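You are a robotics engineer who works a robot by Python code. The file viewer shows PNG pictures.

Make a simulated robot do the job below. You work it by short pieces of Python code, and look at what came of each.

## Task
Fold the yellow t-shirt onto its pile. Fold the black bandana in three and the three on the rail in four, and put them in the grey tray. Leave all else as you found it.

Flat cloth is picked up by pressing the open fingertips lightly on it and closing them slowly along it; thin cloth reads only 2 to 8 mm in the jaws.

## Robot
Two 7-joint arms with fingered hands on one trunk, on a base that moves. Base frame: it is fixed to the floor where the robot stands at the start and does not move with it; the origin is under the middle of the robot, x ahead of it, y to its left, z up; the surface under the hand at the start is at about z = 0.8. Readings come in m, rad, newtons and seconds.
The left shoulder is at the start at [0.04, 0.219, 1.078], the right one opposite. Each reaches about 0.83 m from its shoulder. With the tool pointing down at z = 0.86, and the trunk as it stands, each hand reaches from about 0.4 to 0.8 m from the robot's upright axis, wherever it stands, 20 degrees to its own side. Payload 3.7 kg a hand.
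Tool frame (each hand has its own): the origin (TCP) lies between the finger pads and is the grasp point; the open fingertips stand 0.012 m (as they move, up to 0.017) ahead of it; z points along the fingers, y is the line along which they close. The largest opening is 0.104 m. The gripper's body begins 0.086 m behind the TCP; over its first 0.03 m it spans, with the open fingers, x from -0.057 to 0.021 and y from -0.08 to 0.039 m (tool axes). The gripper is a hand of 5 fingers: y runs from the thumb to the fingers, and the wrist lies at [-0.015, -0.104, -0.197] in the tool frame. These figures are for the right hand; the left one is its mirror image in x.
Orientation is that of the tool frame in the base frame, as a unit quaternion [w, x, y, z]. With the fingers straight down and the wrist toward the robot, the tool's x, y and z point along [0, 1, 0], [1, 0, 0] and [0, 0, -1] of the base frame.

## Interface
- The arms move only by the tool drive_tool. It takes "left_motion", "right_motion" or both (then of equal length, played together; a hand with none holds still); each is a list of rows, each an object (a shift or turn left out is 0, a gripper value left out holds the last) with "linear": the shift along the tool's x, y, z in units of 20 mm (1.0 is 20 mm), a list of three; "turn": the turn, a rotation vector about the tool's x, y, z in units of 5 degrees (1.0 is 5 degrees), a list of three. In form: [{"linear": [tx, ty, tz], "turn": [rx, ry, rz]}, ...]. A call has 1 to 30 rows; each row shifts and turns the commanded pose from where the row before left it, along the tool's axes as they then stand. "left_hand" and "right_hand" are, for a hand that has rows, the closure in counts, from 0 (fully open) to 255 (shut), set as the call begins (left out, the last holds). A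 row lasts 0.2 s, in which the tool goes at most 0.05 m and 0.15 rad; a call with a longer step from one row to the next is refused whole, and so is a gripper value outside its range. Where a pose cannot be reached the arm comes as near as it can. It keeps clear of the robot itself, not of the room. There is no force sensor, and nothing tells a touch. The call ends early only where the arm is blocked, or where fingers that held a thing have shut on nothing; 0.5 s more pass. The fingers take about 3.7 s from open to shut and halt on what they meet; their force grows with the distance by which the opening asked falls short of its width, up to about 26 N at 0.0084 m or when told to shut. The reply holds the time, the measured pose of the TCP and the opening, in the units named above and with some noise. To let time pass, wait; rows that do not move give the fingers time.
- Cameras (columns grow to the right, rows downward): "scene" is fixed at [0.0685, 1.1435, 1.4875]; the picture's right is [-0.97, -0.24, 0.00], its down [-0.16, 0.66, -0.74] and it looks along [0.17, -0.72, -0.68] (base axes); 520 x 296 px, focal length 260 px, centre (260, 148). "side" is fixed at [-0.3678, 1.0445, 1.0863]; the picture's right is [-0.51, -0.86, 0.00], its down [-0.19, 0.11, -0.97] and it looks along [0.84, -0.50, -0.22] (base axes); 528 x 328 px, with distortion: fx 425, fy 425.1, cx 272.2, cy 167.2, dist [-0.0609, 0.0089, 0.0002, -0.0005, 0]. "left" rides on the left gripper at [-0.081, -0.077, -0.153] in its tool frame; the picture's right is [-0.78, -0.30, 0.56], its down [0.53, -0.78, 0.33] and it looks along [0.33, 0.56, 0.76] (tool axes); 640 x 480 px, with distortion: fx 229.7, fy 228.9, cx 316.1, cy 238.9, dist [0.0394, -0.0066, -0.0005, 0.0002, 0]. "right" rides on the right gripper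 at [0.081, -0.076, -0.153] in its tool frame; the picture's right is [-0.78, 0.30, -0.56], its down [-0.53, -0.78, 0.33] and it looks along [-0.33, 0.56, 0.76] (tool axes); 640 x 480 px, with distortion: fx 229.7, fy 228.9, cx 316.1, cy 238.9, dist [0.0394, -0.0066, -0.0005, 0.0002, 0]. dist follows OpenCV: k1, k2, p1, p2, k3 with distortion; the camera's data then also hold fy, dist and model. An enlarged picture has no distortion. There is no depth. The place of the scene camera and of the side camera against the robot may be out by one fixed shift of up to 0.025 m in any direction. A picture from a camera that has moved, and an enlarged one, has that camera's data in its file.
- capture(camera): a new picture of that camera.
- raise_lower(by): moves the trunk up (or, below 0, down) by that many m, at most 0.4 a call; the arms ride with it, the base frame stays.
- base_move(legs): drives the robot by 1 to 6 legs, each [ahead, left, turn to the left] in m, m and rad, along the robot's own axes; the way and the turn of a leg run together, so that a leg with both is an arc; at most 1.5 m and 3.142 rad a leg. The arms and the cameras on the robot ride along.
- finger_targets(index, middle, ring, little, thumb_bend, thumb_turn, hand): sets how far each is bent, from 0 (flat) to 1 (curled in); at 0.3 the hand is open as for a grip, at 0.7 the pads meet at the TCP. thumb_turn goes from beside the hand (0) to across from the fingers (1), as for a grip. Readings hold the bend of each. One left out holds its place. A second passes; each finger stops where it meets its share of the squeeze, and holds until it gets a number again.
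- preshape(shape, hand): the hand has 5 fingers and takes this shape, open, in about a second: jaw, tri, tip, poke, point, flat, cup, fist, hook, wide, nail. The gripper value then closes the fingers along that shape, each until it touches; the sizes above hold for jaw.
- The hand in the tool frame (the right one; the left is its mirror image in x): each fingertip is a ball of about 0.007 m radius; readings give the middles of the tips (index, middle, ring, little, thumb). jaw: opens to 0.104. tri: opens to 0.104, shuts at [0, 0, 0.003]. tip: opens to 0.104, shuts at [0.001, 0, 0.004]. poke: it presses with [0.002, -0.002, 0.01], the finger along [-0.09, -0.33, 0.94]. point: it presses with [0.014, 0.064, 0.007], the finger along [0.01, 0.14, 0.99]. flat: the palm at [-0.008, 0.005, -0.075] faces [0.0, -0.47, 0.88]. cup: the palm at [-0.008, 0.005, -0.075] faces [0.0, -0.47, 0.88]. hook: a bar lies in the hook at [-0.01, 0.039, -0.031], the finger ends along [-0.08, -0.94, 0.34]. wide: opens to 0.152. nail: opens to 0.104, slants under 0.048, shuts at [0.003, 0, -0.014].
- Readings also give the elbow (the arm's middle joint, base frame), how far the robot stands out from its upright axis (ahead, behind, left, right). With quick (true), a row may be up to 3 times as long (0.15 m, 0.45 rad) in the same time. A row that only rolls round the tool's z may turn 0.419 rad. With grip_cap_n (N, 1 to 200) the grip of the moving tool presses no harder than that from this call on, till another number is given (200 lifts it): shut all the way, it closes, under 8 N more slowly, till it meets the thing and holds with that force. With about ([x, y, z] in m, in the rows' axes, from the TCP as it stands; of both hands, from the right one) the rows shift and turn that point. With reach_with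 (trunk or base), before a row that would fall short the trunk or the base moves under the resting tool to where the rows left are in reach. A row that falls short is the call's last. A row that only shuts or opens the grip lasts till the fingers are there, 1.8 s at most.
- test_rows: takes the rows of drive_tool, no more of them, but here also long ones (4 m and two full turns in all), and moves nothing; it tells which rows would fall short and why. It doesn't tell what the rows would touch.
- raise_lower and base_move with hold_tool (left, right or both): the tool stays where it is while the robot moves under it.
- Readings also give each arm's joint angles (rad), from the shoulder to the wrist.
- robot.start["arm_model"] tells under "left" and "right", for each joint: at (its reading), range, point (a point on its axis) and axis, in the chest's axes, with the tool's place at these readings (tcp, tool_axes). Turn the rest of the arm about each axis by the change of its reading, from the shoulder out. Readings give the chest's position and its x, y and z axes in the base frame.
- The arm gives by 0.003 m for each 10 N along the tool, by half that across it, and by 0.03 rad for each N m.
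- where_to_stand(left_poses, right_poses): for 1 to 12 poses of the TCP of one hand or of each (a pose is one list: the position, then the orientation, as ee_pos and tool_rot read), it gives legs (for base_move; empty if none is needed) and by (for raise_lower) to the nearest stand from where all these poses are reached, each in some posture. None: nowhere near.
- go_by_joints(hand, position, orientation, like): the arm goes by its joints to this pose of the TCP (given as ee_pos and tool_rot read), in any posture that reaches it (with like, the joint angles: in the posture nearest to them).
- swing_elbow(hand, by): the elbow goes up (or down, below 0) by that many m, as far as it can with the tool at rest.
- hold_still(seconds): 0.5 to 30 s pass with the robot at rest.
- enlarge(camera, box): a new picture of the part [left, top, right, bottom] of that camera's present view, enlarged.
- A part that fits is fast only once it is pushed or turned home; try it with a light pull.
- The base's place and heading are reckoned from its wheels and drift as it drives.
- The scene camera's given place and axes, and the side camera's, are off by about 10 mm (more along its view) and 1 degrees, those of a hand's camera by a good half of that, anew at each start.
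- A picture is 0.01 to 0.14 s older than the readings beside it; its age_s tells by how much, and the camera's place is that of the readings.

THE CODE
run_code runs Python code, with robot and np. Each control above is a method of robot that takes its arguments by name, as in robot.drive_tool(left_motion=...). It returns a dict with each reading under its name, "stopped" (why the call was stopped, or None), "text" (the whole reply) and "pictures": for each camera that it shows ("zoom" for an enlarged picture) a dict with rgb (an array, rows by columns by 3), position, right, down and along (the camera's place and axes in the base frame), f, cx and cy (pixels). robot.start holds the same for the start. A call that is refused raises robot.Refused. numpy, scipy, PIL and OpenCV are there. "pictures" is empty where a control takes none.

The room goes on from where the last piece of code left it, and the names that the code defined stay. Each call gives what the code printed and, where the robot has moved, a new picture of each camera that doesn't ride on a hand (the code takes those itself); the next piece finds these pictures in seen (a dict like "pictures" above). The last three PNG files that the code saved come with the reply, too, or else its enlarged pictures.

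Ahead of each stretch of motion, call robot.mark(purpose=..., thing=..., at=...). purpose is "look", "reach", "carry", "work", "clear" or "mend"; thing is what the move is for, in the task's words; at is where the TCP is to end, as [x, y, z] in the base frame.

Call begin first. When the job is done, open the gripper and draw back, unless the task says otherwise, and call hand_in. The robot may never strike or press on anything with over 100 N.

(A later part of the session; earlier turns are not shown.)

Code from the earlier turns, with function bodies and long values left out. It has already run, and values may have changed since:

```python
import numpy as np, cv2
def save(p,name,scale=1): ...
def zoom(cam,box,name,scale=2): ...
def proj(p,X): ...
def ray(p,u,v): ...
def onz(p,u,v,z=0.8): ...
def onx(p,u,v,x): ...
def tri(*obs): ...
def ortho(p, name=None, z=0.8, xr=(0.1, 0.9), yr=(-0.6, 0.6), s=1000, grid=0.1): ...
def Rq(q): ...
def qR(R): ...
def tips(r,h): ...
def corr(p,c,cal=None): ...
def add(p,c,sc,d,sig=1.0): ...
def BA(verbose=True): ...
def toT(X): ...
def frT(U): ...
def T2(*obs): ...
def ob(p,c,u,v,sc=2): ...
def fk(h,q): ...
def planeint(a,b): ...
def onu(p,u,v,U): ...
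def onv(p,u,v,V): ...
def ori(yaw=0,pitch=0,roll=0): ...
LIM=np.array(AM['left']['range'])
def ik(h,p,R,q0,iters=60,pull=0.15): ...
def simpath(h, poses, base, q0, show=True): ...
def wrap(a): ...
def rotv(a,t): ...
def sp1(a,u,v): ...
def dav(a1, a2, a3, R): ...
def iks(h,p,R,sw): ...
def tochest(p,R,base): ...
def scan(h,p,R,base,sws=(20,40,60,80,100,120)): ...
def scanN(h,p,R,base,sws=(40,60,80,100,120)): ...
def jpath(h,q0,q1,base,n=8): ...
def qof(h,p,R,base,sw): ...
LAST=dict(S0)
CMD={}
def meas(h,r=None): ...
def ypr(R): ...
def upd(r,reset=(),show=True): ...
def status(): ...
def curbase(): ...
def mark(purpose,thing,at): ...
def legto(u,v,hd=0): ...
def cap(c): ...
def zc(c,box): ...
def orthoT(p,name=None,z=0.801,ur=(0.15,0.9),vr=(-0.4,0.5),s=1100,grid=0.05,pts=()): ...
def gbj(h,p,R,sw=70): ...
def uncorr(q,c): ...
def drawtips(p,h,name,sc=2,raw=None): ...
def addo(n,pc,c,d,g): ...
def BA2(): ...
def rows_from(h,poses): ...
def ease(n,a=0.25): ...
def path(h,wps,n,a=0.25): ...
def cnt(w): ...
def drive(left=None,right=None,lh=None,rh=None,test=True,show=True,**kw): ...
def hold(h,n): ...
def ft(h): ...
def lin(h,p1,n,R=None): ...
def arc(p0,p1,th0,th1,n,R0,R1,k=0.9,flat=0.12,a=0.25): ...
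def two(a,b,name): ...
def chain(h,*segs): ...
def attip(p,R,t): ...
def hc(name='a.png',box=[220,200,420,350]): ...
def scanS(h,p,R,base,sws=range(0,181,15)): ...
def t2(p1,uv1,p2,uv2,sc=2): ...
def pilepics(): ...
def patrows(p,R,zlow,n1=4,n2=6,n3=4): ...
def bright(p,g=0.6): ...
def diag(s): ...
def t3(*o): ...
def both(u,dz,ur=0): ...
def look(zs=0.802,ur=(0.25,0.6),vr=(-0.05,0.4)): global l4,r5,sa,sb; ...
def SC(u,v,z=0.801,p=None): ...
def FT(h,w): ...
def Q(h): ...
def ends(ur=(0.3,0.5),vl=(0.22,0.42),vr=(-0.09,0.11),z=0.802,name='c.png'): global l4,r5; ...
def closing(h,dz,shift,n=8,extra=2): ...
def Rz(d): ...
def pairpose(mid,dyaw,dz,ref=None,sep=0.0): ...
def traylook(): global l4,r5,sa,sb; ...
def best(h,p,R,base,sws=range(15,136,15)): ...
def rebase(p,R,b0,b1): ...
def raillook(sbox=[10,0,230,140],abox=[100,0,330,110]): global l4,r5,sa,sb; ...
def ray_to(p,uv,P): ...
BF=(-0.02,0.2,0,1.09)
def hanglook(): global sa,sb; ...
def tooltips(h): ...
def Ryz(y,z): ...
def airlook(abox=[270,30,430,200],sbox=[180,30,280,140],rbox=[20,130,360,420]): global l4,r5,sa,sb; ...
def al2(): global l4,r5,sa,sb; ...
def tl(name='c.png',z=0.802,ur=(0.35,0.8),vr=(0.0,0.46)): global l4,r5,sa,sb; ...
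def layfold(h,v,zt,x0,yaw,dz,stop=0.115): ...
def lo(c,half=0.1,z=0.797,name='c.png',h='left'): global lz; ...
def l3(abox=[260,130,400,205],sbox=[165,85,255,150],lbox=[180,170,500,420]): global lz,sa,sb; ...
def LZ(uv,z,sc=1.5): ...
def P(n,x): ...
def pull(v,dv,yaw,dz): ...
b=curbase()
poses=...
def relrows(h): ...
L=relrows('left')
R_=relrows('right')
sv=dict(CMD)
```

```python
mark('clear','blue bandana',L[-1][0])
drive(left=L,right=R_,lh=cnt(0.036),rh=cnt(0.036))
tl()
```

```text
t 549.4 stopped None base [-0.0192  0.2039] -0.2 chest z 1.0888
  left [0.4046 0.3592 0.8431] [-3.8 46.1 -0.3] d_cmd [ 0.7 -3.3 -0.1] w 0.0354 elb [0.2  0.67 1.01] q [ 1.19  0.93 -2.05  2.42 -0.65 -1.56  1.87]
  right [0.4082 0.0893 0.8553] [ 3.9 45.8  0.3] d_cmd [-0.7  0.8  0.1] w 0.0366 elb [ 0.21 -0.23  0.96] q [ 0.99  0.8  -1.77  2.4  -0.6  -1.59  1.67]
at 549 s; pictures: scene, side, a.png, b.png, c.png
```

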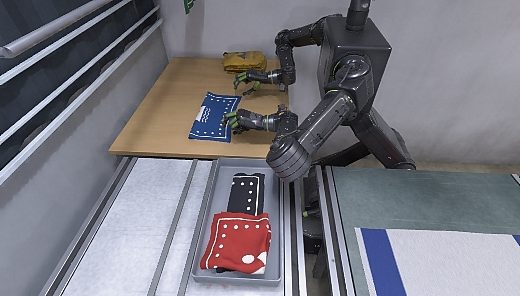

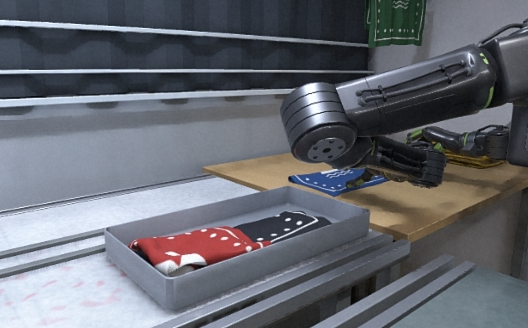

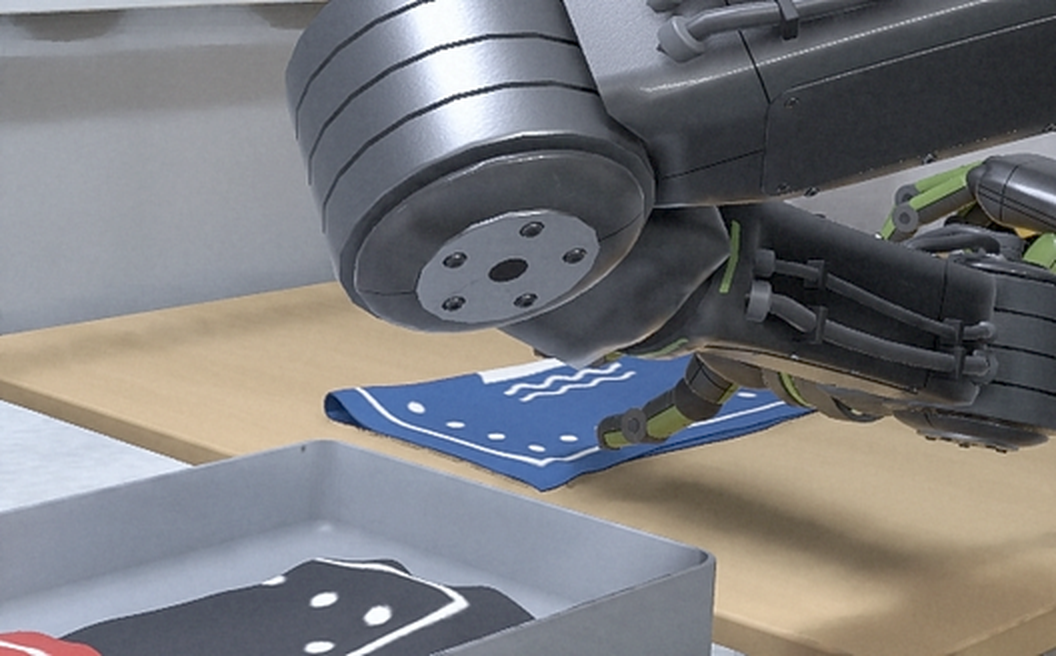

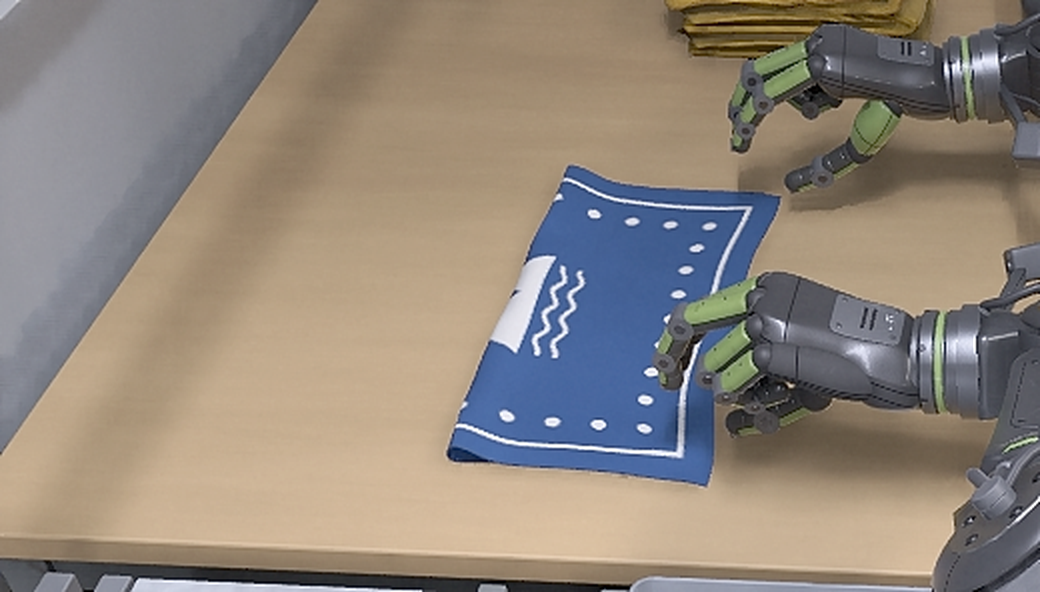

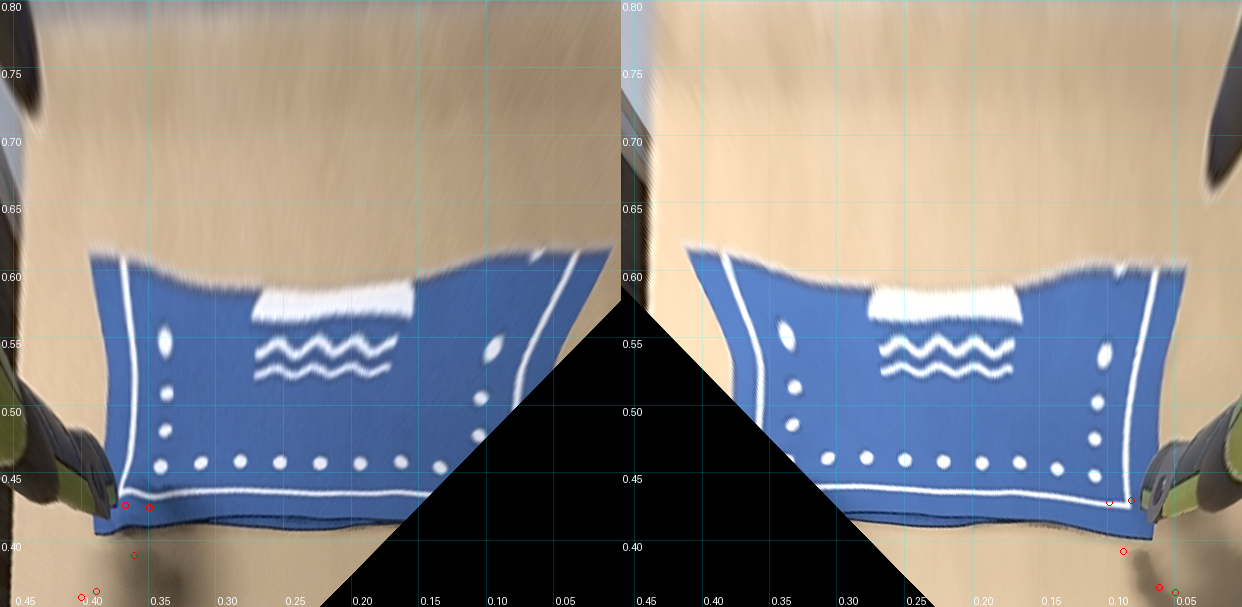

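```python
sa=zc('side',[340,0,450,68]); save(bright(sa,0.8),'a.png',2); sb=zc('scene',[160,0,230,40]); save(bright(sb,0.8),'b.png',2)
r5=cap('right'); save(bright(r5,0.8),'c.png',1.5)
```

```text
at 549 s; pictures: a.png, b.png, c.png
```

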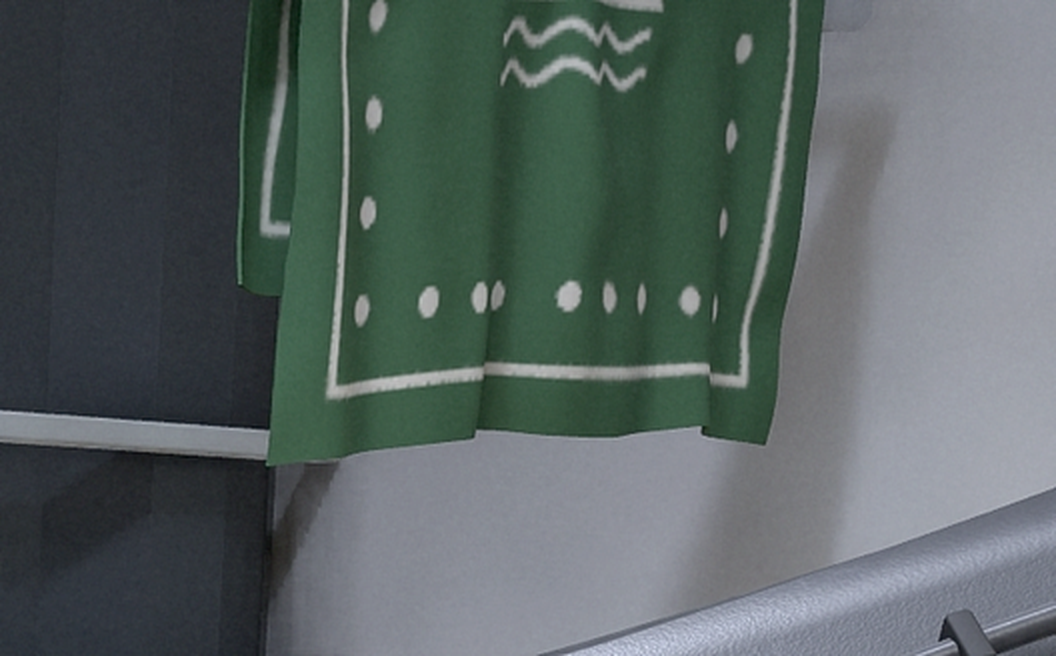

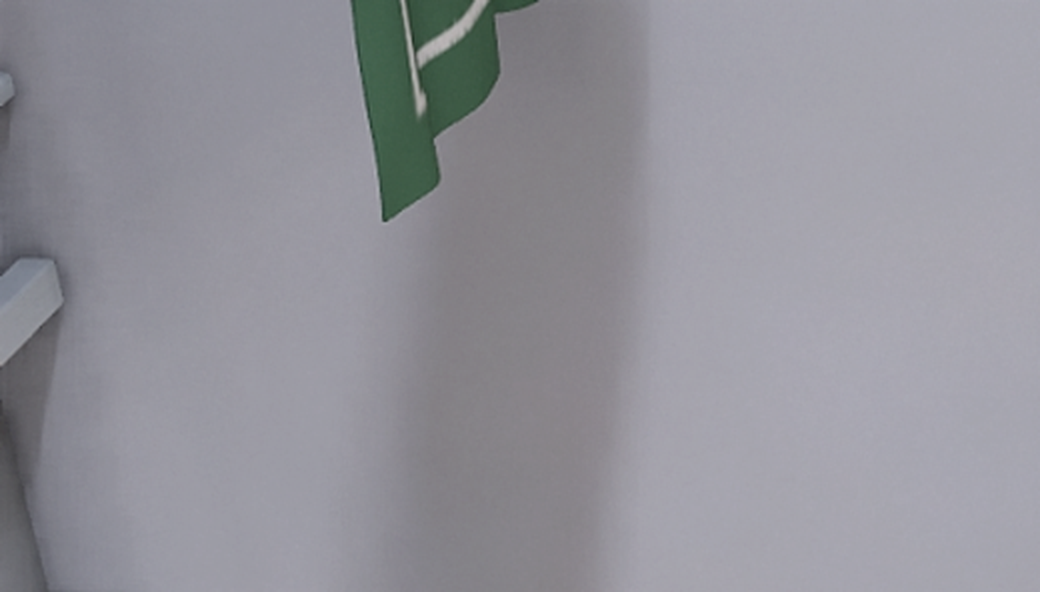

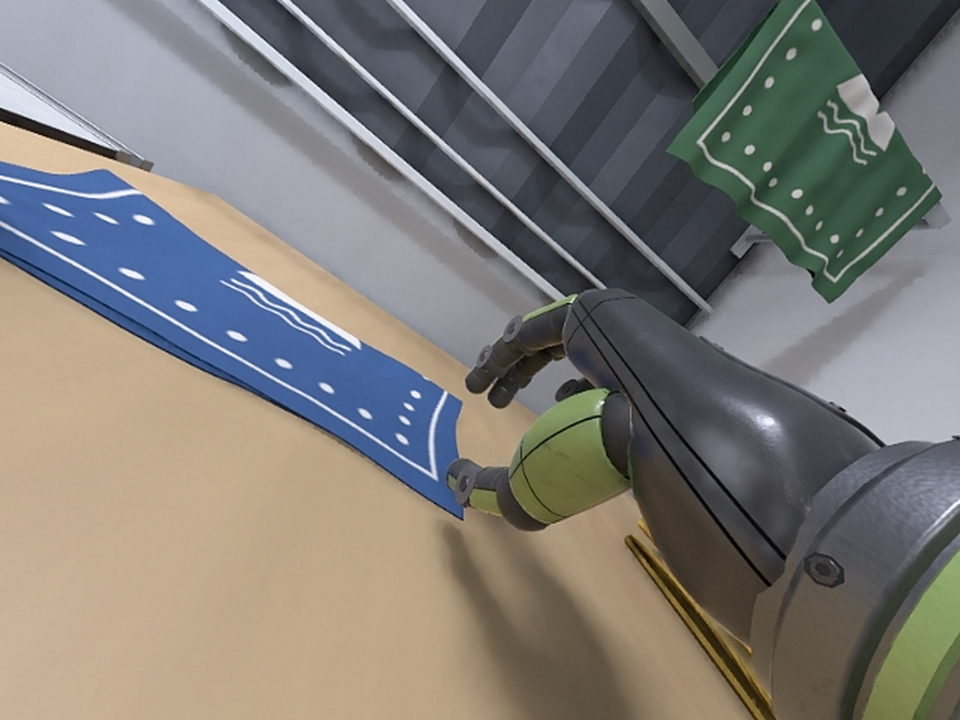

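```python
P('Lc',t2(sb,(385,221),sa,(268,465))); P('Lline',t2(sb,(421,115),sa,(332,394)))
P('Lc r',T2((r5,667/1.5,151/1.5),(sa,268/2,465/2))); P('Lline r',T2((r5,699/1.5,142/1.5),(sa,332/2,394/2)))
P('Rc r',T2((r5,828/1.5,303/1.5),(sa,767/2,445/2))); P('Rline r',T2((r5,833/1.5,283/1.5),(sa,745/2,383/2)))
gGL=np.array([0.61,0.02,1.165]); gGR=np.array([0.61,-0.235,1.185])
for base in [BF,(0.04,0.204,0,1.09),(0.04,0.15,0,1.09),(-0.02,0.1,0,1.09),(0.04,0.204,-15,1.09),(-0.02,0.204,-15,1.09),(-0.02,0.204,-20,1.09),(-0.02,0.05,0,1.09)]:
    print(base,'L',[best('left',gGL,ori(y,124),base) for y in (-4,-15,-25)],'R',[best('right',gGR,ori(y,124),base) for y in (4,-8,-20)])
```

```text
Lc [0.62   0.0186 1.143 ] [0.0001 0.0001]
Lline [6.1050e-01 8.0000e-04 1.1648e+00] [0.0005 0.0005]
Lc r [0.6142 0.0262 1.1425] [0. 0.]
Lline r [0.6055 0.0081 1.164 ] [0.0009 0.0009]
Rc r [ 0.6122 -0.2566  1.1579] [0.0031 0.0031]
Rline r [ 0.6165 -0.2461  1.1792] [0.0029 0.0029]
(-0.02, 0.2, 0, 1.09) L ['D0.63   --   ', 'D0.62   --   ', 'D0.62   --   '] R ['D0.55 m0.15@30', 'D0.54 m0.17@90', 'D0.53 m0.44@90']
(0.04, 0.204, 0, 1.09) L ['D0.58 m0.05@75', 'D0.58 m0.12@75', 'D0.57 m0.16@90'] R ['D0.50 m0.13@30', 'D0.49 m0.28@90', 'D0.48 m0.55@75']
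(0.04, 0.15, 0, 1.09) L ['D0.55 m0.26@90', 'D0.54 m0.32@90', 'D0.54 m0.36@90'] R ['D0.48 m0.17@90', 'D0.47 m0.45@90', 'D0.46 m0.69@75']
(-0.02, 0.1, 0, 1.09) L ['D0.57 m0.30@90', 'D0.57 m0.36@90', 'D0.57 m0.33@90'] R ['D0.52 m0.19@90', 'D0.51 m0.46@90', 'D0.51 m0.68@60']
(0.04, 0.204, -15, 1.09) L ['D0.53 m0.46@75', 'D0.52 m0.52@75', 'D0.52 m0.56@75'] R ['D0.55 m0.16@30', 'D0.54 m0.17@90', 'D0.53 m0.44@90']
(-0.02, 0.204, -15, 1.09) L ['D0.58 m0.36@90', 'D0.57 m0.43@90', 'D0.57 m0.47@90'] R ['D0.60 m0.20@45', 'D0.59   --   ', 'D0.59 m0.23@90']
(-0.02, 0.204, -20, 1.09) L ['D0.56 m0.51@75', 'D0.55 m0.57@75', 'D0.55 m0.60@75'] R ['D0.62   --   ', 'D0.61   --   ', 'D0.61 m0.07@90']
(-0.02, 0.05, 0, 1.09) L ['D0.55 m0.47@75', 'D0.55 m0.51@75', 'D0.55 m0.33@90'] R ['D0.51 m0.32@90', 'D0.50 m0.58@75', 'D0.50 m0.81@60']
at 549 s; pictures: none, as the robot has not moved
```

```python
b=curbase(); B2=(0.035,0.20,-10,1.09)
Rw=path('right',[((0.42,0.07,0.93),ori(4,50)),((0.48,-0.02,1.08),ori(2,80)),((0.51,-0.11,1.17),ori(0,108))],20)
print(robot.test_rows(right_motion=rows_from('right',Rw))['text'][:200])
q=simpath('right',Rw[1::3],b,Q('right'))
pr=rebase(*Rw[-1],b,B2); print(pr[0])
q2=simpath('right',[pr,((0.558,-0.237,1.166),ori(-10,124)),((0.616,-0.237,1.19),ori(-10,124)),((0.535,-0.225,1.25),ori(-10,108)),((0.485,-0.20,1.376),ori(-10,88)),((0.405,-0.18,1.516),ori(-10,70))],B2,q)
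print([k for k in LAST if 'out' in k or 'elbow' in k], [LAST[k] for k in LAST if 'out' in k])
```

```text
right hand would fall short: row 5, 6 (row 5: joint 4 at its end (1 is at the shoulder); short by 0.007 m and 0.0 rad; another posture of the arm reaches the last pose; with reach_with the robot looks
right [0.411 0.085 0.875] err 0.000 q [ 1.01  0.81 -1.74  2.43 -0.58 -1.59  1.63] elb [ 0.21 -0.24  0.96] wr [0.2  0.05 0.93]
right [0.42  0.071 0.928] err 0.001 q [ 1.08  0.89 -1.63  2.51 -0.48 -1.57  1.57] elb [ 0.2  -0.25  0.99] wr [0.2  0.04 0.97]
right [0.44  0.042 0.99 ] err 0.002 q [ 1.12  1.01 -1.56  2.51 -0.59 -1.46  1.6 ] elb [ 0.18 -0.28  1.01] wr [0.22 0.01 0.99]
right [0.467 0.004 1.048] err 0.000 q [ 1.17  1.13 -1.51  2.44 -0.72 -1.31  1.74] elb [ 0.16 -0.3   1.03] wr [ 0.25 -0.02  1.01]
right [ 0.488 -0.039  1.102] err 0.000 q [ 1.19  1.21 -1.46  2.31 -0.94 -1.22  1.94] elb [ 0.14 -0.31  1.04] wr [ 0.29 -0.06  1.01]
right [ 0.503 -0.084  1.148] err 0.000 q [ 1.19  1.24 -1.43  2.12 -1.2  -1.22  2.19] elb [ 0.13 -0.31  1.05] wr [ 0.33 -0.1   1.01]
right [ 0.51 -0.11  1.17] err 0.000 q [ 1.2   1.23 -1.41  2.   -1.33 -1.25  2.33] elb [ 0.13 -0.31  1.05] wr [ 0.35 -0.13  1.01]
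[ 0.50607826 -0.19845391  1.1712    ]
right [ 0.506 -0.198  1.171] err 0.000 q [ 1.2   1.23 -1.4   2.   -1.33 -1.25  2.33] elb [ 0.1  -0.33  1.05] wr [ 0.35 -0.19  1.01]
right [ 0.558 -0.237  1.166] err 0.000 q [ 1.19  0.97 -1.39  1.46 -1.62 -1.44  2.66] elb [ 0.17 -0.3   1.02] wr [ 0.45 -0.23  0.97]
right [ 0.616 -0.237  1.19 ] err 0.000 q [ 1.28  0.8  -1.39  1.19 -1.62 -1.36  2.75] elb [ 0.22 -0.27  1.03] wr [ 0.51 -0.23  0.99]
right [ 0.535 -0.225  1.25 ] err 0.000 q [ 1.34  1.2  -1.29  1.88 -1.2  -1.02  2.34] elb [ 0.11 -0.33  1.06] wr [ 0.38 -0.21  1.09]
right [ 0.485 -0.2    1.376] err 0.000 q [ 1.85  1.27 -1.2   2.06  0.04 -0.77  1.43] elb [ 0.09 -0.34  1.13] wr [ 0.28 -0.18  1.28]
right [ 0.405 -0.18   1.516] err 0.000 q [ 2.44  0.99 -1.16  1.65  1.   -1.17  0.67] elb [ 0.1  -0.3   1.24] wr [ 0.18 -0.16  1.49]
['left_elbow', 'right_elbow', 'stands out', "left joints allow a turn about the tool's z of", "right joints allow a turn about the tool's z of"] [[0.47, 0.39, 0.53, 0.5], [1.571, -1.745], [1.571, -1.92]]
at 549 s; pictures: scene, side
```

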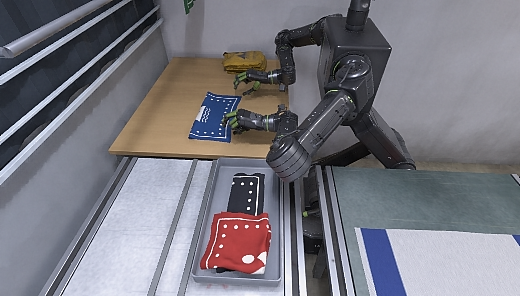

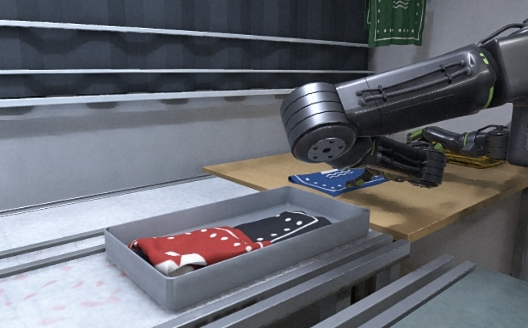

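```python
def opts(h,p,R,base,sws=range(0,121,10)):
    pc,Rc,Rb,c=tochest(np.array(p,float),R,base); o=[]
    for sw in sws:
        for q,mg,E,W in iks(h,pc,Rc,sw):
            if q[5]<0 and q[1]<1.57: o.append((sw,mg,Rb@E+c,q))
    return o
gGL=np.array([0.61,0.005,1.165]); gGR=np.array([0.616,-0.237,1.19]); pre=np.array([-0.055,0,-0.014])
res=[]
for bu in (-0.02,0.01,0.04):
  for bv in (0.10,0.15,0.204):
    for hd in (0,-7,-14):
      for cz in (1.09,1.17,1.25):
        base=(bu,bv,hd,cz)
        for yr in (0,-12):
            A={o[0]:o for o in opts('right',gGR,ori(yr,124),base)}; Bq={o[0]:o for o in opts('right',gGR+pre,ori(yr,124),base)}
            ok=[(round(min(A[s][1],Bq[s][1]),2),s,round(min(A[s][2][1],Bq[s][2][1]),3),round(min(A[s][2][2],Bq[s][2][2]),3)) for s in A if s in Bq and min(A[s][2][1],Bq[s][2][1])>-0.265 and min(A[s][2][2],Bq[s][2][2])>0.94]
            Lo=opts('left',gGL,ori(-12,124),base)
            if ok and Lo: res.append((min(max(ok)[0],round(max(o[1] for o in Lo),2)),base,yr,max(ok),round(max(o[1] for o in Lo),2)))
res.sort(reverse=True)
for r_ in res[:25]: print(r_)
```

```text
(np.float64(0.19), (0.04, 0.204, -14, 1.09), -12, (np.float64(0.19), 60, np.float64(-0.264), np.float64(0.943)), np.float64(0.43))
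(np.float64(0.18), (0.04, 0.1, -14, 1.25), -12, (np.float64(0.18), 40, np.float64(-0.265), np.float64(1.002)), np.float64(0.52))
(np.float64(0.17), (0.01, 0.204, -7, 1.09), -12, (np.float64(0.19), 60, np.float64(-0.263), np.float64(0.944)), np.float64(0.17))
(np.float64(0.17), (0.01, 0.1, -7, 1.25), -12, (np.float64(0.17), 40, np.float64(-0.264), np.float64(1.003)), np.float64(0.36))
(np.float64(0.16), (0.04, 0.204, -7, 1.17), -12, (np.float64(0.17), 60, np.float64(-0.254), np.float64(0.986)), np.float64(0.16))
(np.float64(0.16), (0.04, 0.15, -7, 1.25), -12, (np.float64(0.16), 50, np.float64(-0.256), np.float64(1.015)), np.float64(0.26))
(np.float64(0.16), (0.04, 0.1, 0, 1.25), -12, (np.float64(0.16), 30, np.float64(-0.245), np.float64(0.97)), np.float64(0.26))
(np.float64(0.15), (0.04, 0.15, -14, 1.17), -12, (np.float64(0.15), 40, np.float64(-0.247), np.float64(0.943)), np.float64(0.53))
(np.float64(0.14), (0.04, 0.204, -14, 1.17), -12, (np.float64(0.14), 70, np.float64(-0.26), np.float64(1.017)), np.float64(0.36))
(np.float64(0.14), (0.04, 0.1, -7, 1.25), -12, (np.float64(0.14), 30, np.float64(-0.245), np.float64(0.978)), np.float64(0.43))
(np.float64(0.14), (0.01, 0.204, -14, 1.09), -12, (np.float64(0.14), 70, np.float64(-0.264), np.float64(0.978)), np.float64(0.38))
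(np.float64(0.14), (0.01, 0.15, -7, 1.17), -12, (np.float64(0.14), 40, np.float64(-0.246), np.float64(0.944)), np.float64(0.31))
(np.float64(0.14), (0.01, 0.15, -14, 1.17), -12, (np.float64(0.14), 50, np.float64(-0.259), np.float64(0.975)), np.float64(0.49))
(np.float64(0.14), (-0.02, 0.15, -7, 1.17), -12, (np.float64(0.14), 50, np.float64(-0.258), np.float64(0.976)), np.float64(0.2))
(np.float64(0.13), (-0.02, 0.1, -14, 1.17), -12, (np.float64(0.13), 40, np.float64(-0.263), np.float64(0.966)), np.float64(0.59))
(np.float64(0.1), (0.04, 0.15, -14, 1.25), -12, (np.float64(0.1), 50, np.float64(-0.247), np.float64(1.025)), np.float64(0.42))
(np.float64(0.1), (0.01, 0.1, 0, 1.25), -12, (np.float64(0.13), 30, np.float64(-0.242), np.float64(0.979)), np.float64(0.1))
(np.float64(0.1), (0.01, 0.1, -14, 1.25), -12, (np.float64(0.1), 40, np.float64(-0.254), np.float64(1.016)), np.float64(0.5))
(np.float64(0.1), (-0.02, 0.1, -7, 1.25), -12, (np.float64(0.1), 40, np.float64(-0.254), np.float64(1.017)), np.float64(0.22))
(np.float64(0.09), (0.04, 0.204, -14, 1.25), 0, (np.float64(0.09), 30, np.float64(-0.171), np.float64(1.016)), np.float64(0.22))
(np.float64(0.09), (0.01, 0.204, -14, 1.17), 0, (np.float64(0.09), 30, np.float64(-0.183), np.float64(0.963)), np.float64(0.3))
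(np.float64(0.09), (0.01, 0.15, -7, 1.25), -12, (np.float64(0.14), 60, np.float64(-0.264), np.float64(1.044)), np.float64(0.09))
(np.float64(0.07), (0.04, 0.204, -14, 1.17), 0, (np.float64(0.07), 30, np.float64(-0.188), np.float64(0.944)), np.float64(0.36))
(np.float64(0.07), (0.01, 0.204, -14, 1.17), -12, (np.float64(0.07), 100, np.float64(-0.261), np.float64(1.093)), np.float64(0.3))
(np.float64(0.06), (0.01, 0.15, -14, 1.25), -12, (np.float64(0.06), 70, np.float64(-0.261), np.float64(1.071)), np.float64(0.37))
at 549 s; pictures: none, as the robot has not moved
```

```python
res=[]
for bu in (-0.02,0.01,0.04):
  for bv in (0.15,0.204):
    for hd in (0,-7,-14):
      for cz in (1.09,1.17):
        base=(bu,bv,hd,cz)
        Lo=opts('left',gGL,ori(-12,120),base)
        if not Lo: continue
        ml=round(float(max(o[1] for o in Lo)),2)
        for yr,pt in ((-12,116),(-20,120),(-26,120)):
            A={o[0]:o for o in opts('right',gGR,ori(yr,pt),base)}; Bq={o[0]:o for o in opts('right',gGR+Rz(yr)@pre,ori(yr,pt),base)}
            ok=[(round(float(min(A[s][1],Bq[s][1])),2),s,round(float(min(A[s][2][1],Bq[s][2][1])),3),round(float(min(A[s][2][2],Bq[s][2][2])),3)) for s in A if s in Bq and min(A[s][2][1],Bq[s][2][1])>-0.265 and min(A[s][2][2],Bq[s][2][2])>0.945]
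            if ok: res.append((min(max(ok)[0],ml),base,yr,pt,max(ok),ml))
res.sort(reverse=True)
for r_ in res[:30]: print(r_)
```

```text
(0.56, (0.04, 0.15, -14, 1.17), -26, 120, (0.61, 50, -0.259, 0.96), 0.56)
(0.53, (0.01, 0.15, -14, 1.17), -26, 120, (0.53, 50, -0.248, 0.97), 0.53)
(0.48, (-0.02, 0.15, -14, 1.17), -26, 120, (0.48, 70, -0.262, 1.026), 0.49)
(0.42, (0.01, 0.204, -14, 1.09), -26, 120, (0.54, 70, -0.257, 0.976), 0.42)
(0.41, (0.01, 0.204, -14, 1.09), -20, 120, (0.41, 70, -0.263, 0.976), 0.42)
(0.4, (0.04, 0.204, -14, 1.17), -26, 120, (0.52, 70, -0.255, 1.015), 0.4)
(0.4, (0.01, 0.15, -14, 1.17), -20, 120, (0.4, 50, -0.255, 0.969), 0.53)
(0.39, (0.04, 0.204, -14, 1.17), -20, 120, (0.39, 70, -0.26, 1.016), 0.4)
(0.37, (-0.02, 0.204, -14, 1.09), -26, 120, (0.44, 90, -0.252, 1.036), 0.37)
(0.36, (0.01, 0.15, -7, 1.17), -20, 120, (0.46, 50, -0.265, 0.96), 0.36)
(0.36, (0.01, 0.15, -7, 1.17), -26, 120, (0.6, 50, -0.258, 0.96), 0.36)
(0.35, (0.01, 0.204, -14, 1.17), -26, 120, (0.45, 80, -0.25, 1.047), 0.35)
(0.34, (-0.02, 0.15, -14, 1.17), -20, 120, (0.34, 60, -0.258, 1.003), 0.49)
(0.32, (0.01, 0.204, -14, 1.17), -20, 120, (0.32, 90, -0.262, 1.074), 0.35)
(0.31, (-0.02, 0.204, -14, 1.09), -20, 120, (0.31, 90, -0.259, 1.036), 0.37)
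(0.29, (-0.02, 0.15, -7, 1.17), -20, 120, (0.39, 50, -0.254, 0.97), 0.29)
(0.29, (-0.02, 0.15, -7, 1.17), -26, 120, (0.52, 50, -0.247, 0.971), 0.29)
(0.28, (-0.02, 0.204, -14, 1.17), -26, 120, (0.32, 90, -0.233, 1.074), 0.28)
(0.25, (0.01, 0.204, -14, 1.09), -12, 116, (0.25, 60, -0.262, 0.949), 0.42)
(0.22, (0.04, 0.204, -14, 1.17), -12, 116, (0.22, 60, -0.255, 0.99), 0.4)
(0.21, (0.04, 0.204, -7, 1.17), -12, 116, (0.27, 60, -0.262, 0.984), 0.21)
(0.21, (0.04, 0.204, -7, 1.17), -20, 120, (0.41, 60, -0.252, 0.982), 0.21)
(0.21, (0.04, 0.204, -7, 1.17), -26, 120, (0.55, 60, -0.248, 0.982), 0.21)
(0.2, (0.01, 0.15, -14, 1.17), -12, 116, (0.2, 40, -0.245, 0.947), 0.53)
(0.2, (-0.02, 0.15, -7, 1.17), -12, 116, (0.2, 40, -0.244, 0.948), 0.29)
(0.19, (-0.02, 0.204, -14, 1.17), -20, 120, (0.19, 100, -0.241, 1.094), 0.28)
(0.19, (-0.02, 0.15, -14, 1.17), -12, 116, (0.19, 50, -0.257, 0.98), 0.49)
(0.18, (0.01, 0.204, -14, 1.17), -12, 116, (0.18, 70, -0.26, 1.023), 0.35)
(0.18, (-0.02, 0.204, -14, 1.09), -12, 116, (0.18, 70, -0.262, 0.985), 0.37)
(0.16, (0.01, 0.15, 0, 1.17), -26, 120, (0.65, 50, -0.265, 0.952), 0.16)
at 549 s; pictures: none, as the robot has not moved
```

```python
def simq(h,poses,base,q0):
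    Rb=Rz(base[2]); c=np.array([base[0],base[1],base[3]]); q=np.array(q0); out=[]
    for p,R in poses:
        q=simpath(h,[(p,R)],base,q,show=False); Pp,Rr,pts,_=fk(h,q)
        out.append((np.linalg.norm(Rb@Pp+c-np.array(p)),np.min(np.minimum(q-LIM[:,0],LIM[:,1]-q)),Rb@pts[3]+c,Rb@pts[5]+c,q.copy()))
    E=np.array([o[2] for o in out]); W=np.array([o[3] for o in out])
    print(' ',h,'err %.3f margin %.2f'%(max(o[0] for o in out),min(o[1] for o in out)),'elb v %.3f..%.3f z>=%.3f'%(E[:,1].min(),E[:,1].max(),E[:,2].min()),'wr z>=%.3f'%W[:,2].min(),'qend',q.round(2),'elbend',E[-1].round(2))
    return q
def pth(h,start,wps,n):
    sv=CMD[h]; CMD[h]=(np.array(start[0],float),start[1]); o=path(h,wps,n); CMD[h]=sv; return o
b=curbase()
Rw=path('right',[((0.44,0.088,0.93),ori(4,48)),((0.50,0.085,1.07),ori(2,62)),((0.535,0.08,1.19),ori(-4,85))],18)
print(robot.test_rows(right_motion=rows_from('right',Rw))['text'][:100])
q=simq('right',Rw,b,Q('right'))
for B2 in [(-0.02,0.204,-14,1.09),(0.0,0.204,-14,1.09),(0.01,0.204,-14,1.09),(0.01,0.204,-18,1.09)]:
    print(B2); pr=rebase(*Rw[-1],b,B2); RG=ori(-20,122)
    s1=pth('right',pr,[((0.53,-0.13,1.185),ori(-19,105)),(gGR+Rz(-20)@pre,RG),(gGR,RG)],16); q1=simq('right',s1,B2,q)
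    for dv in ((0.06,0.14,0.22),(0.09,0.18,0.26)):
        s2=pth('right',s1[-1],[((0.55,-0.237+dv[0],1.255),ori(-16,108)),((0.50,-0.237+dv[1],1.38),ori(-12,88)),((0.42,-0.237+dv[2],1.516),ori(-10,70))],24); q2=simq('right',s2,B2,q1)
```

```text
every row is in reach
right fingertips at the last pose, as now bent (base frame): [[0.52, 0.174, 1.
  right err 0.000 margin 0.07 elb v -0.236..-0.204 z>=0.958 wr z>=0.924 qend [ 1.42  0.68 -1.35  2.14 -0.58 -1.43  1.46] elbend [ 0.27 -0.2   1.05]
(-0.02, 0.204, -14, 1.09)
  right err 0.000 margin 0.27 elb v -0.277..-0.207 z>=1.023 wr z>=0.983 qend [ 1.37  0.45 -1.46  0.75 -1.57 -1.35  2.74] elbend [ 0.21 -0.21  1.03]
  right err 0.000 margin 0.32 elb v -0.290..-0.203 z>=1.035 wr z>=1.002 qend [ 2.34  0.51 -1.14  1.57  0.69 -1.3   0.95] elbend [ 0.12 -0.2   1.29]
  right err 0.000 margin 0.32 elb v -0.277..-0.173 z>=1.034 wr z>=1.001 qend [ 2.3   0.38 -1.05  1.55  0.6  -1.4   0.94] elbend [ 0.15 -0.17  1.3 ]
(0.0, 0.204, -14, 1.09)
  right err 0.000 margin 0.35 elb v -0.286..-0.231 z>=1.022 wr z>=0.984 qend [ 1.35  0.55 -1.45  0.92 -1.56 -1.35  2.65] elbend [ 0.21 -0.23  1.03]
  right err 0.000 margin 0.39 elb v -0.298..-0.208 z>=1.032 wr z>=1.002 qend [ 2.35  0.53 -1.12  1.61  0.71 -1.35  0.95] elbend [ 0.14 -0.21  1.3 ]
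  right err 0.000 margin 0.39 elb v -0.286..-0.178 z>=1.032 wr z>=1.001 qend [ 2.32  0.41 -1.04  1.59  0.63 -1.45  0.95] elbend [ 0.16 -0.18  1.3 ]
(0.01, 0.204, -14, 1.09)
  right err 0.000 margin 0.38 elb v -0.291..-0.240 z>=1.022 wr z>=0.984 qend [ 1.34  0.59 -1.45  1.   -1.55 -1.35  2.62] elbend [ 0.22 -0.24  1.03]
  right err 0.000 margin 0.42 elb v -0.302..-0.211 z>=1.032 wr z>=1.002 qend [ 2.36  0.54 -1.11  1.64  0.73 -1.37  0.95] elbend [ 0.14 -0.21  1.3 ]
  right err 0.000 margin 0.42 elb v -0.290..-0.180 z>=1.031 wr z>=1.001 qend [ 2.33  0.42 -1.03  1.62  0.65 -1.47  0.95] elbend [ 0.17 -0.18  1.3 ]
(0.01, 0.204, -18, 1.09)
  right err 0.000 margin 0.32 elb v -0.281..-0.223 z>=1.021 wr z>=0.984 qend [ 1.36  0.46 -1.47  0.87 -1.56 -1.35  2.68] elbend [ 0.21 -0.22  1.03]
  right err 0.000 margin 0.37 elb v -0.295..-0.208 z>=1.033 wr z>=1.002 qend [ 2.36  0.49 -1.13  1.6   0.74 -1.31  0.98] elbend [ 0.12 -0.21  1.3 ]
  right err 0.000 margin 0.37 elb v -0.283..-0.178 z>=1.032 wr z>=1.001 qend [ 2.32  0.37 -1.03  1.58  0.65 -1.42  0.97] elbend [ 0.15 -0.18  1.3 ]
at 549 s; pictures: scene, side
```

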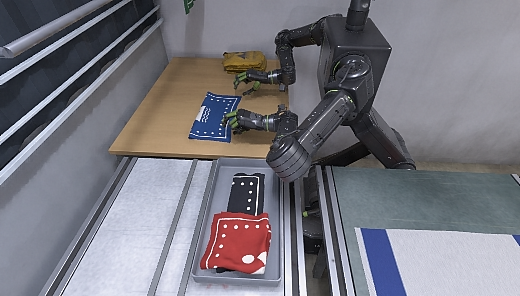

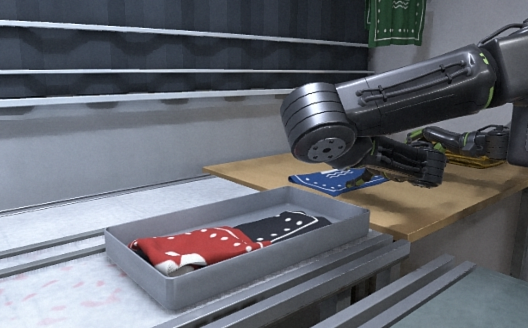

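```python
RC=ori(-90,1)
L=path('left',[((0.42,0.34,0.895),ori(-10,15)),((0.46,0.27,0.89),ori(-50,-5)),((0.495,0.224,0.84),RC)],18)
mark('reach','blue bandana, middle of the strip',L[-1][0])
drive(left=L,right=Rw,lh=cnt(0.046),rh=cnt(0.066))
print(ft('left')[[0,1,4]])
l4=cap('left'); orthoT(bright(l4,0.75),'c.png',z=0.799,ur=(0.38,0.62),vr=(0.03,0.42),s=2600,grid=0.02,pts=ft('left'))
sb=zc('scene',[165,75,265,150]); save(bright(sb,0.75),'b.png',2); sa=zc('side',[270,130,430,215]); save(bright(sa,0.75),'a.png',2)
```

```text
t 554.0 stopped None base [-0.0192  0.2039] -0.2 chest z 1.089
  left [0.4965 0.2212 0.8396] [-89.7   0.9   0. ] d_cmd [ 1.5 -2.8 -0.4] w 0.0439 elb [0.31 0.54 1.06] q [ 1.48  0.46 -1.59  1.35  1.97 -1.   -0.83]
  right [0.5356 0.0804 1.1897] [-3.3 85.  -0.7] d_cmd [ 0.6  0.4 -0.3] w 0.0655 elb [ 0.27 -0.21  1.07] q [ 1.5   0.7  -1.43  2.15 -0.55 -1.47  1.51]
[[0.4872 0.1908 0.8365]
 [0.5052 0.1914 0.8365]
 [0.4968 0.2521 0.8365]]
at 554 s; pictures: scene, side, c.png, b.png, a.png
```

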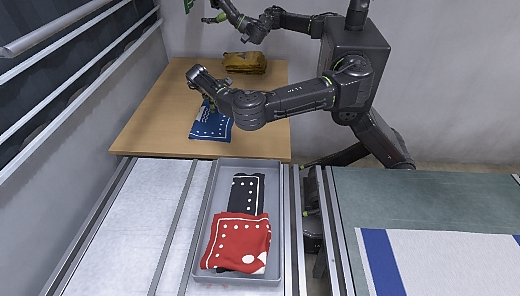

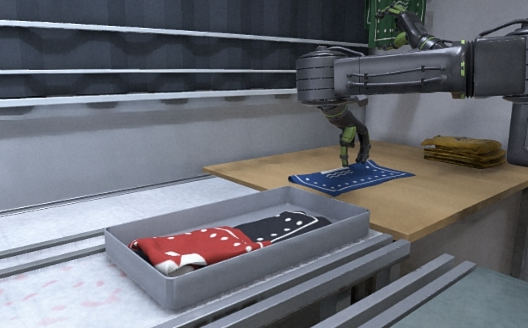

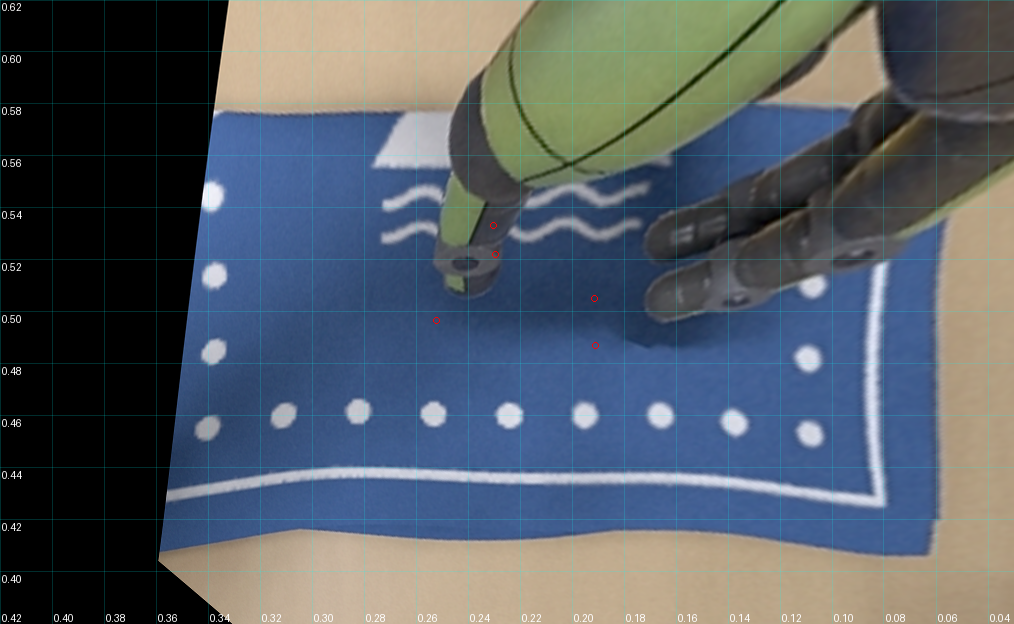

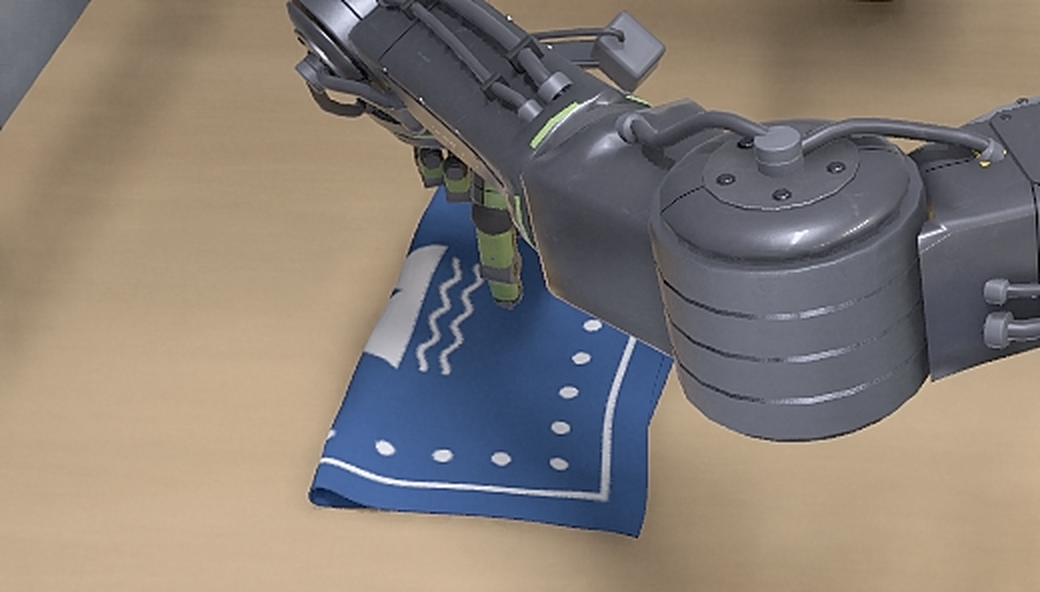

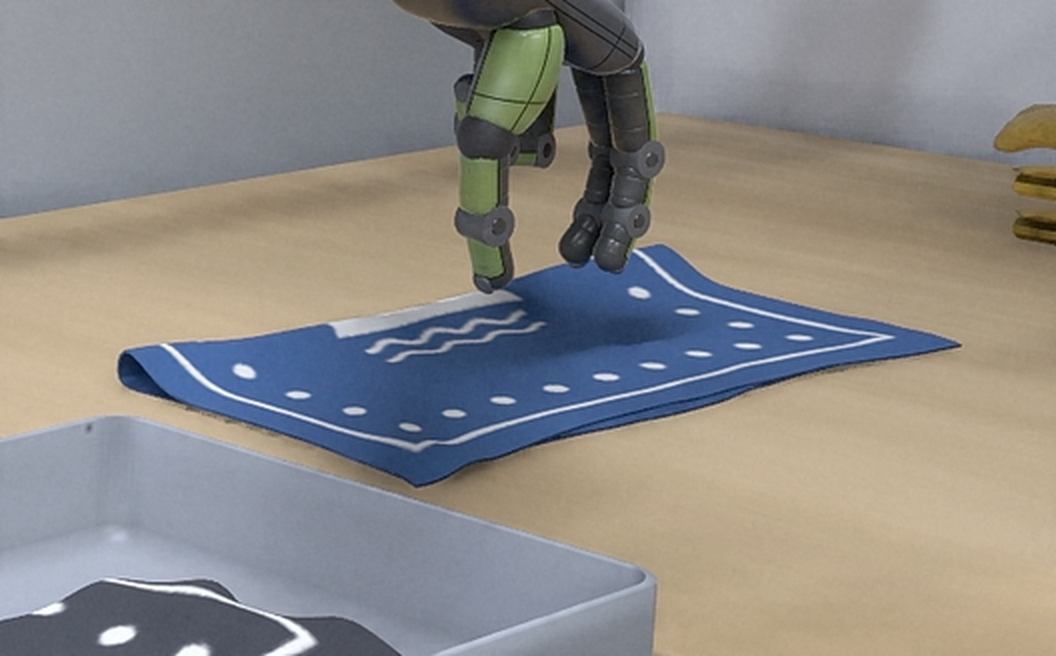

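```python
mark('reach','blue bandana, middle of the strip',(0.495,0.227,0.8055))
drive(left=path('left',[((0.495,0.227,0.8055),RC)],6))
print(ft('left')[[0,1,4]])
mark('work','blue bandana, second fold',(0.495,0.227,0.86))
drive(left=closing('left',0,0,n=9),lh=255)
print(tooltips('left')[[0,1,4]])
drive(left=path('left',[((0.495,0.227,0.86),ori(-90,0))],8))
l3([290,135,420,205],[175,85,255,145])
```

```text
t 555.7 stopped None base [-0.0192  0.2039] -0.2 chest z 1.0882
  left [0.4969 0.2244 0.8071] [-89.7   0.9   0.2] d_cmd [ 1.9 -2.6  1.6] w 0.0442 elb [0.31 0.54 1.05] q [ 1.43  0.46 -1.61  1.32  1.96 -0.96 -0.88]
  right [0.5341 0.0807 1.1899] [-2.6 85.1 -1.4] d_cmd [-0.9  0.7 -0.1] w 0.0655 elb [ 0.27 -0.21  1.07] q [ 1.5   0.7  -1.43  2.15 -0.55 -1.47  1.51]
[[0.4876 0.194  0.804 ]
 [0.5056 0.1946 0.804 ]
 [0.4971 0.2554 0.804 ]]
t 560.0 stopped None base [-0.0192  0.2039] -0.2 chest z 1.0882
  left [0.497  0.2244 0.8076] [-89.7   0.9   0.3] d_cmd [ 2.  -2.6  2.1] w 0.0 elb [0.31 0.54 1.05] q [ 1.43  0.46 -1.61  1.32  1.96 -0.96 -0.88]
  right [0.5342 0.081  1.1898] [-2.6 85.1 -1.4] d_cmd [-0.8  1.  -0.2] w 0.0655 elb [ 0.27 -0.21  1.07] q [ 1.5   0.7  -1.43  2.15 -0.55 -1.47  1.51]
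[[-0.0082  0.0008  0.0035]
 [ 0.0093  0.0026  0.0046]
 [ 0.0007 -0.0123  0.004 ]]
t 561.9 stopped None base [-0.0192  0.2039] -0.2 chest z 1.0911
  left [0.4964 0.2241 0.8599] [-89.7  -0.1   0.1] d_cmd [ 1.4 -2.9 -0.1] w 0.0 elb [0.31 0.54 1.08] q [ 1.52  0.46 -1.59  1.36  1.98 -1.03 -0.81]
  right [0.5346 0.0807 1.1896] [-2.6 85.1 -1.4] d_cmd [-0.4  0.7 -0.4] w 0.0655 elb [ 0.27 -0.21  1.07] q [ 1.49  0.7  -1.44  2.15 -0.56 -1.47  1.51]
at 562 s; pictures: scene, side, a.png, b.png, c.png
```

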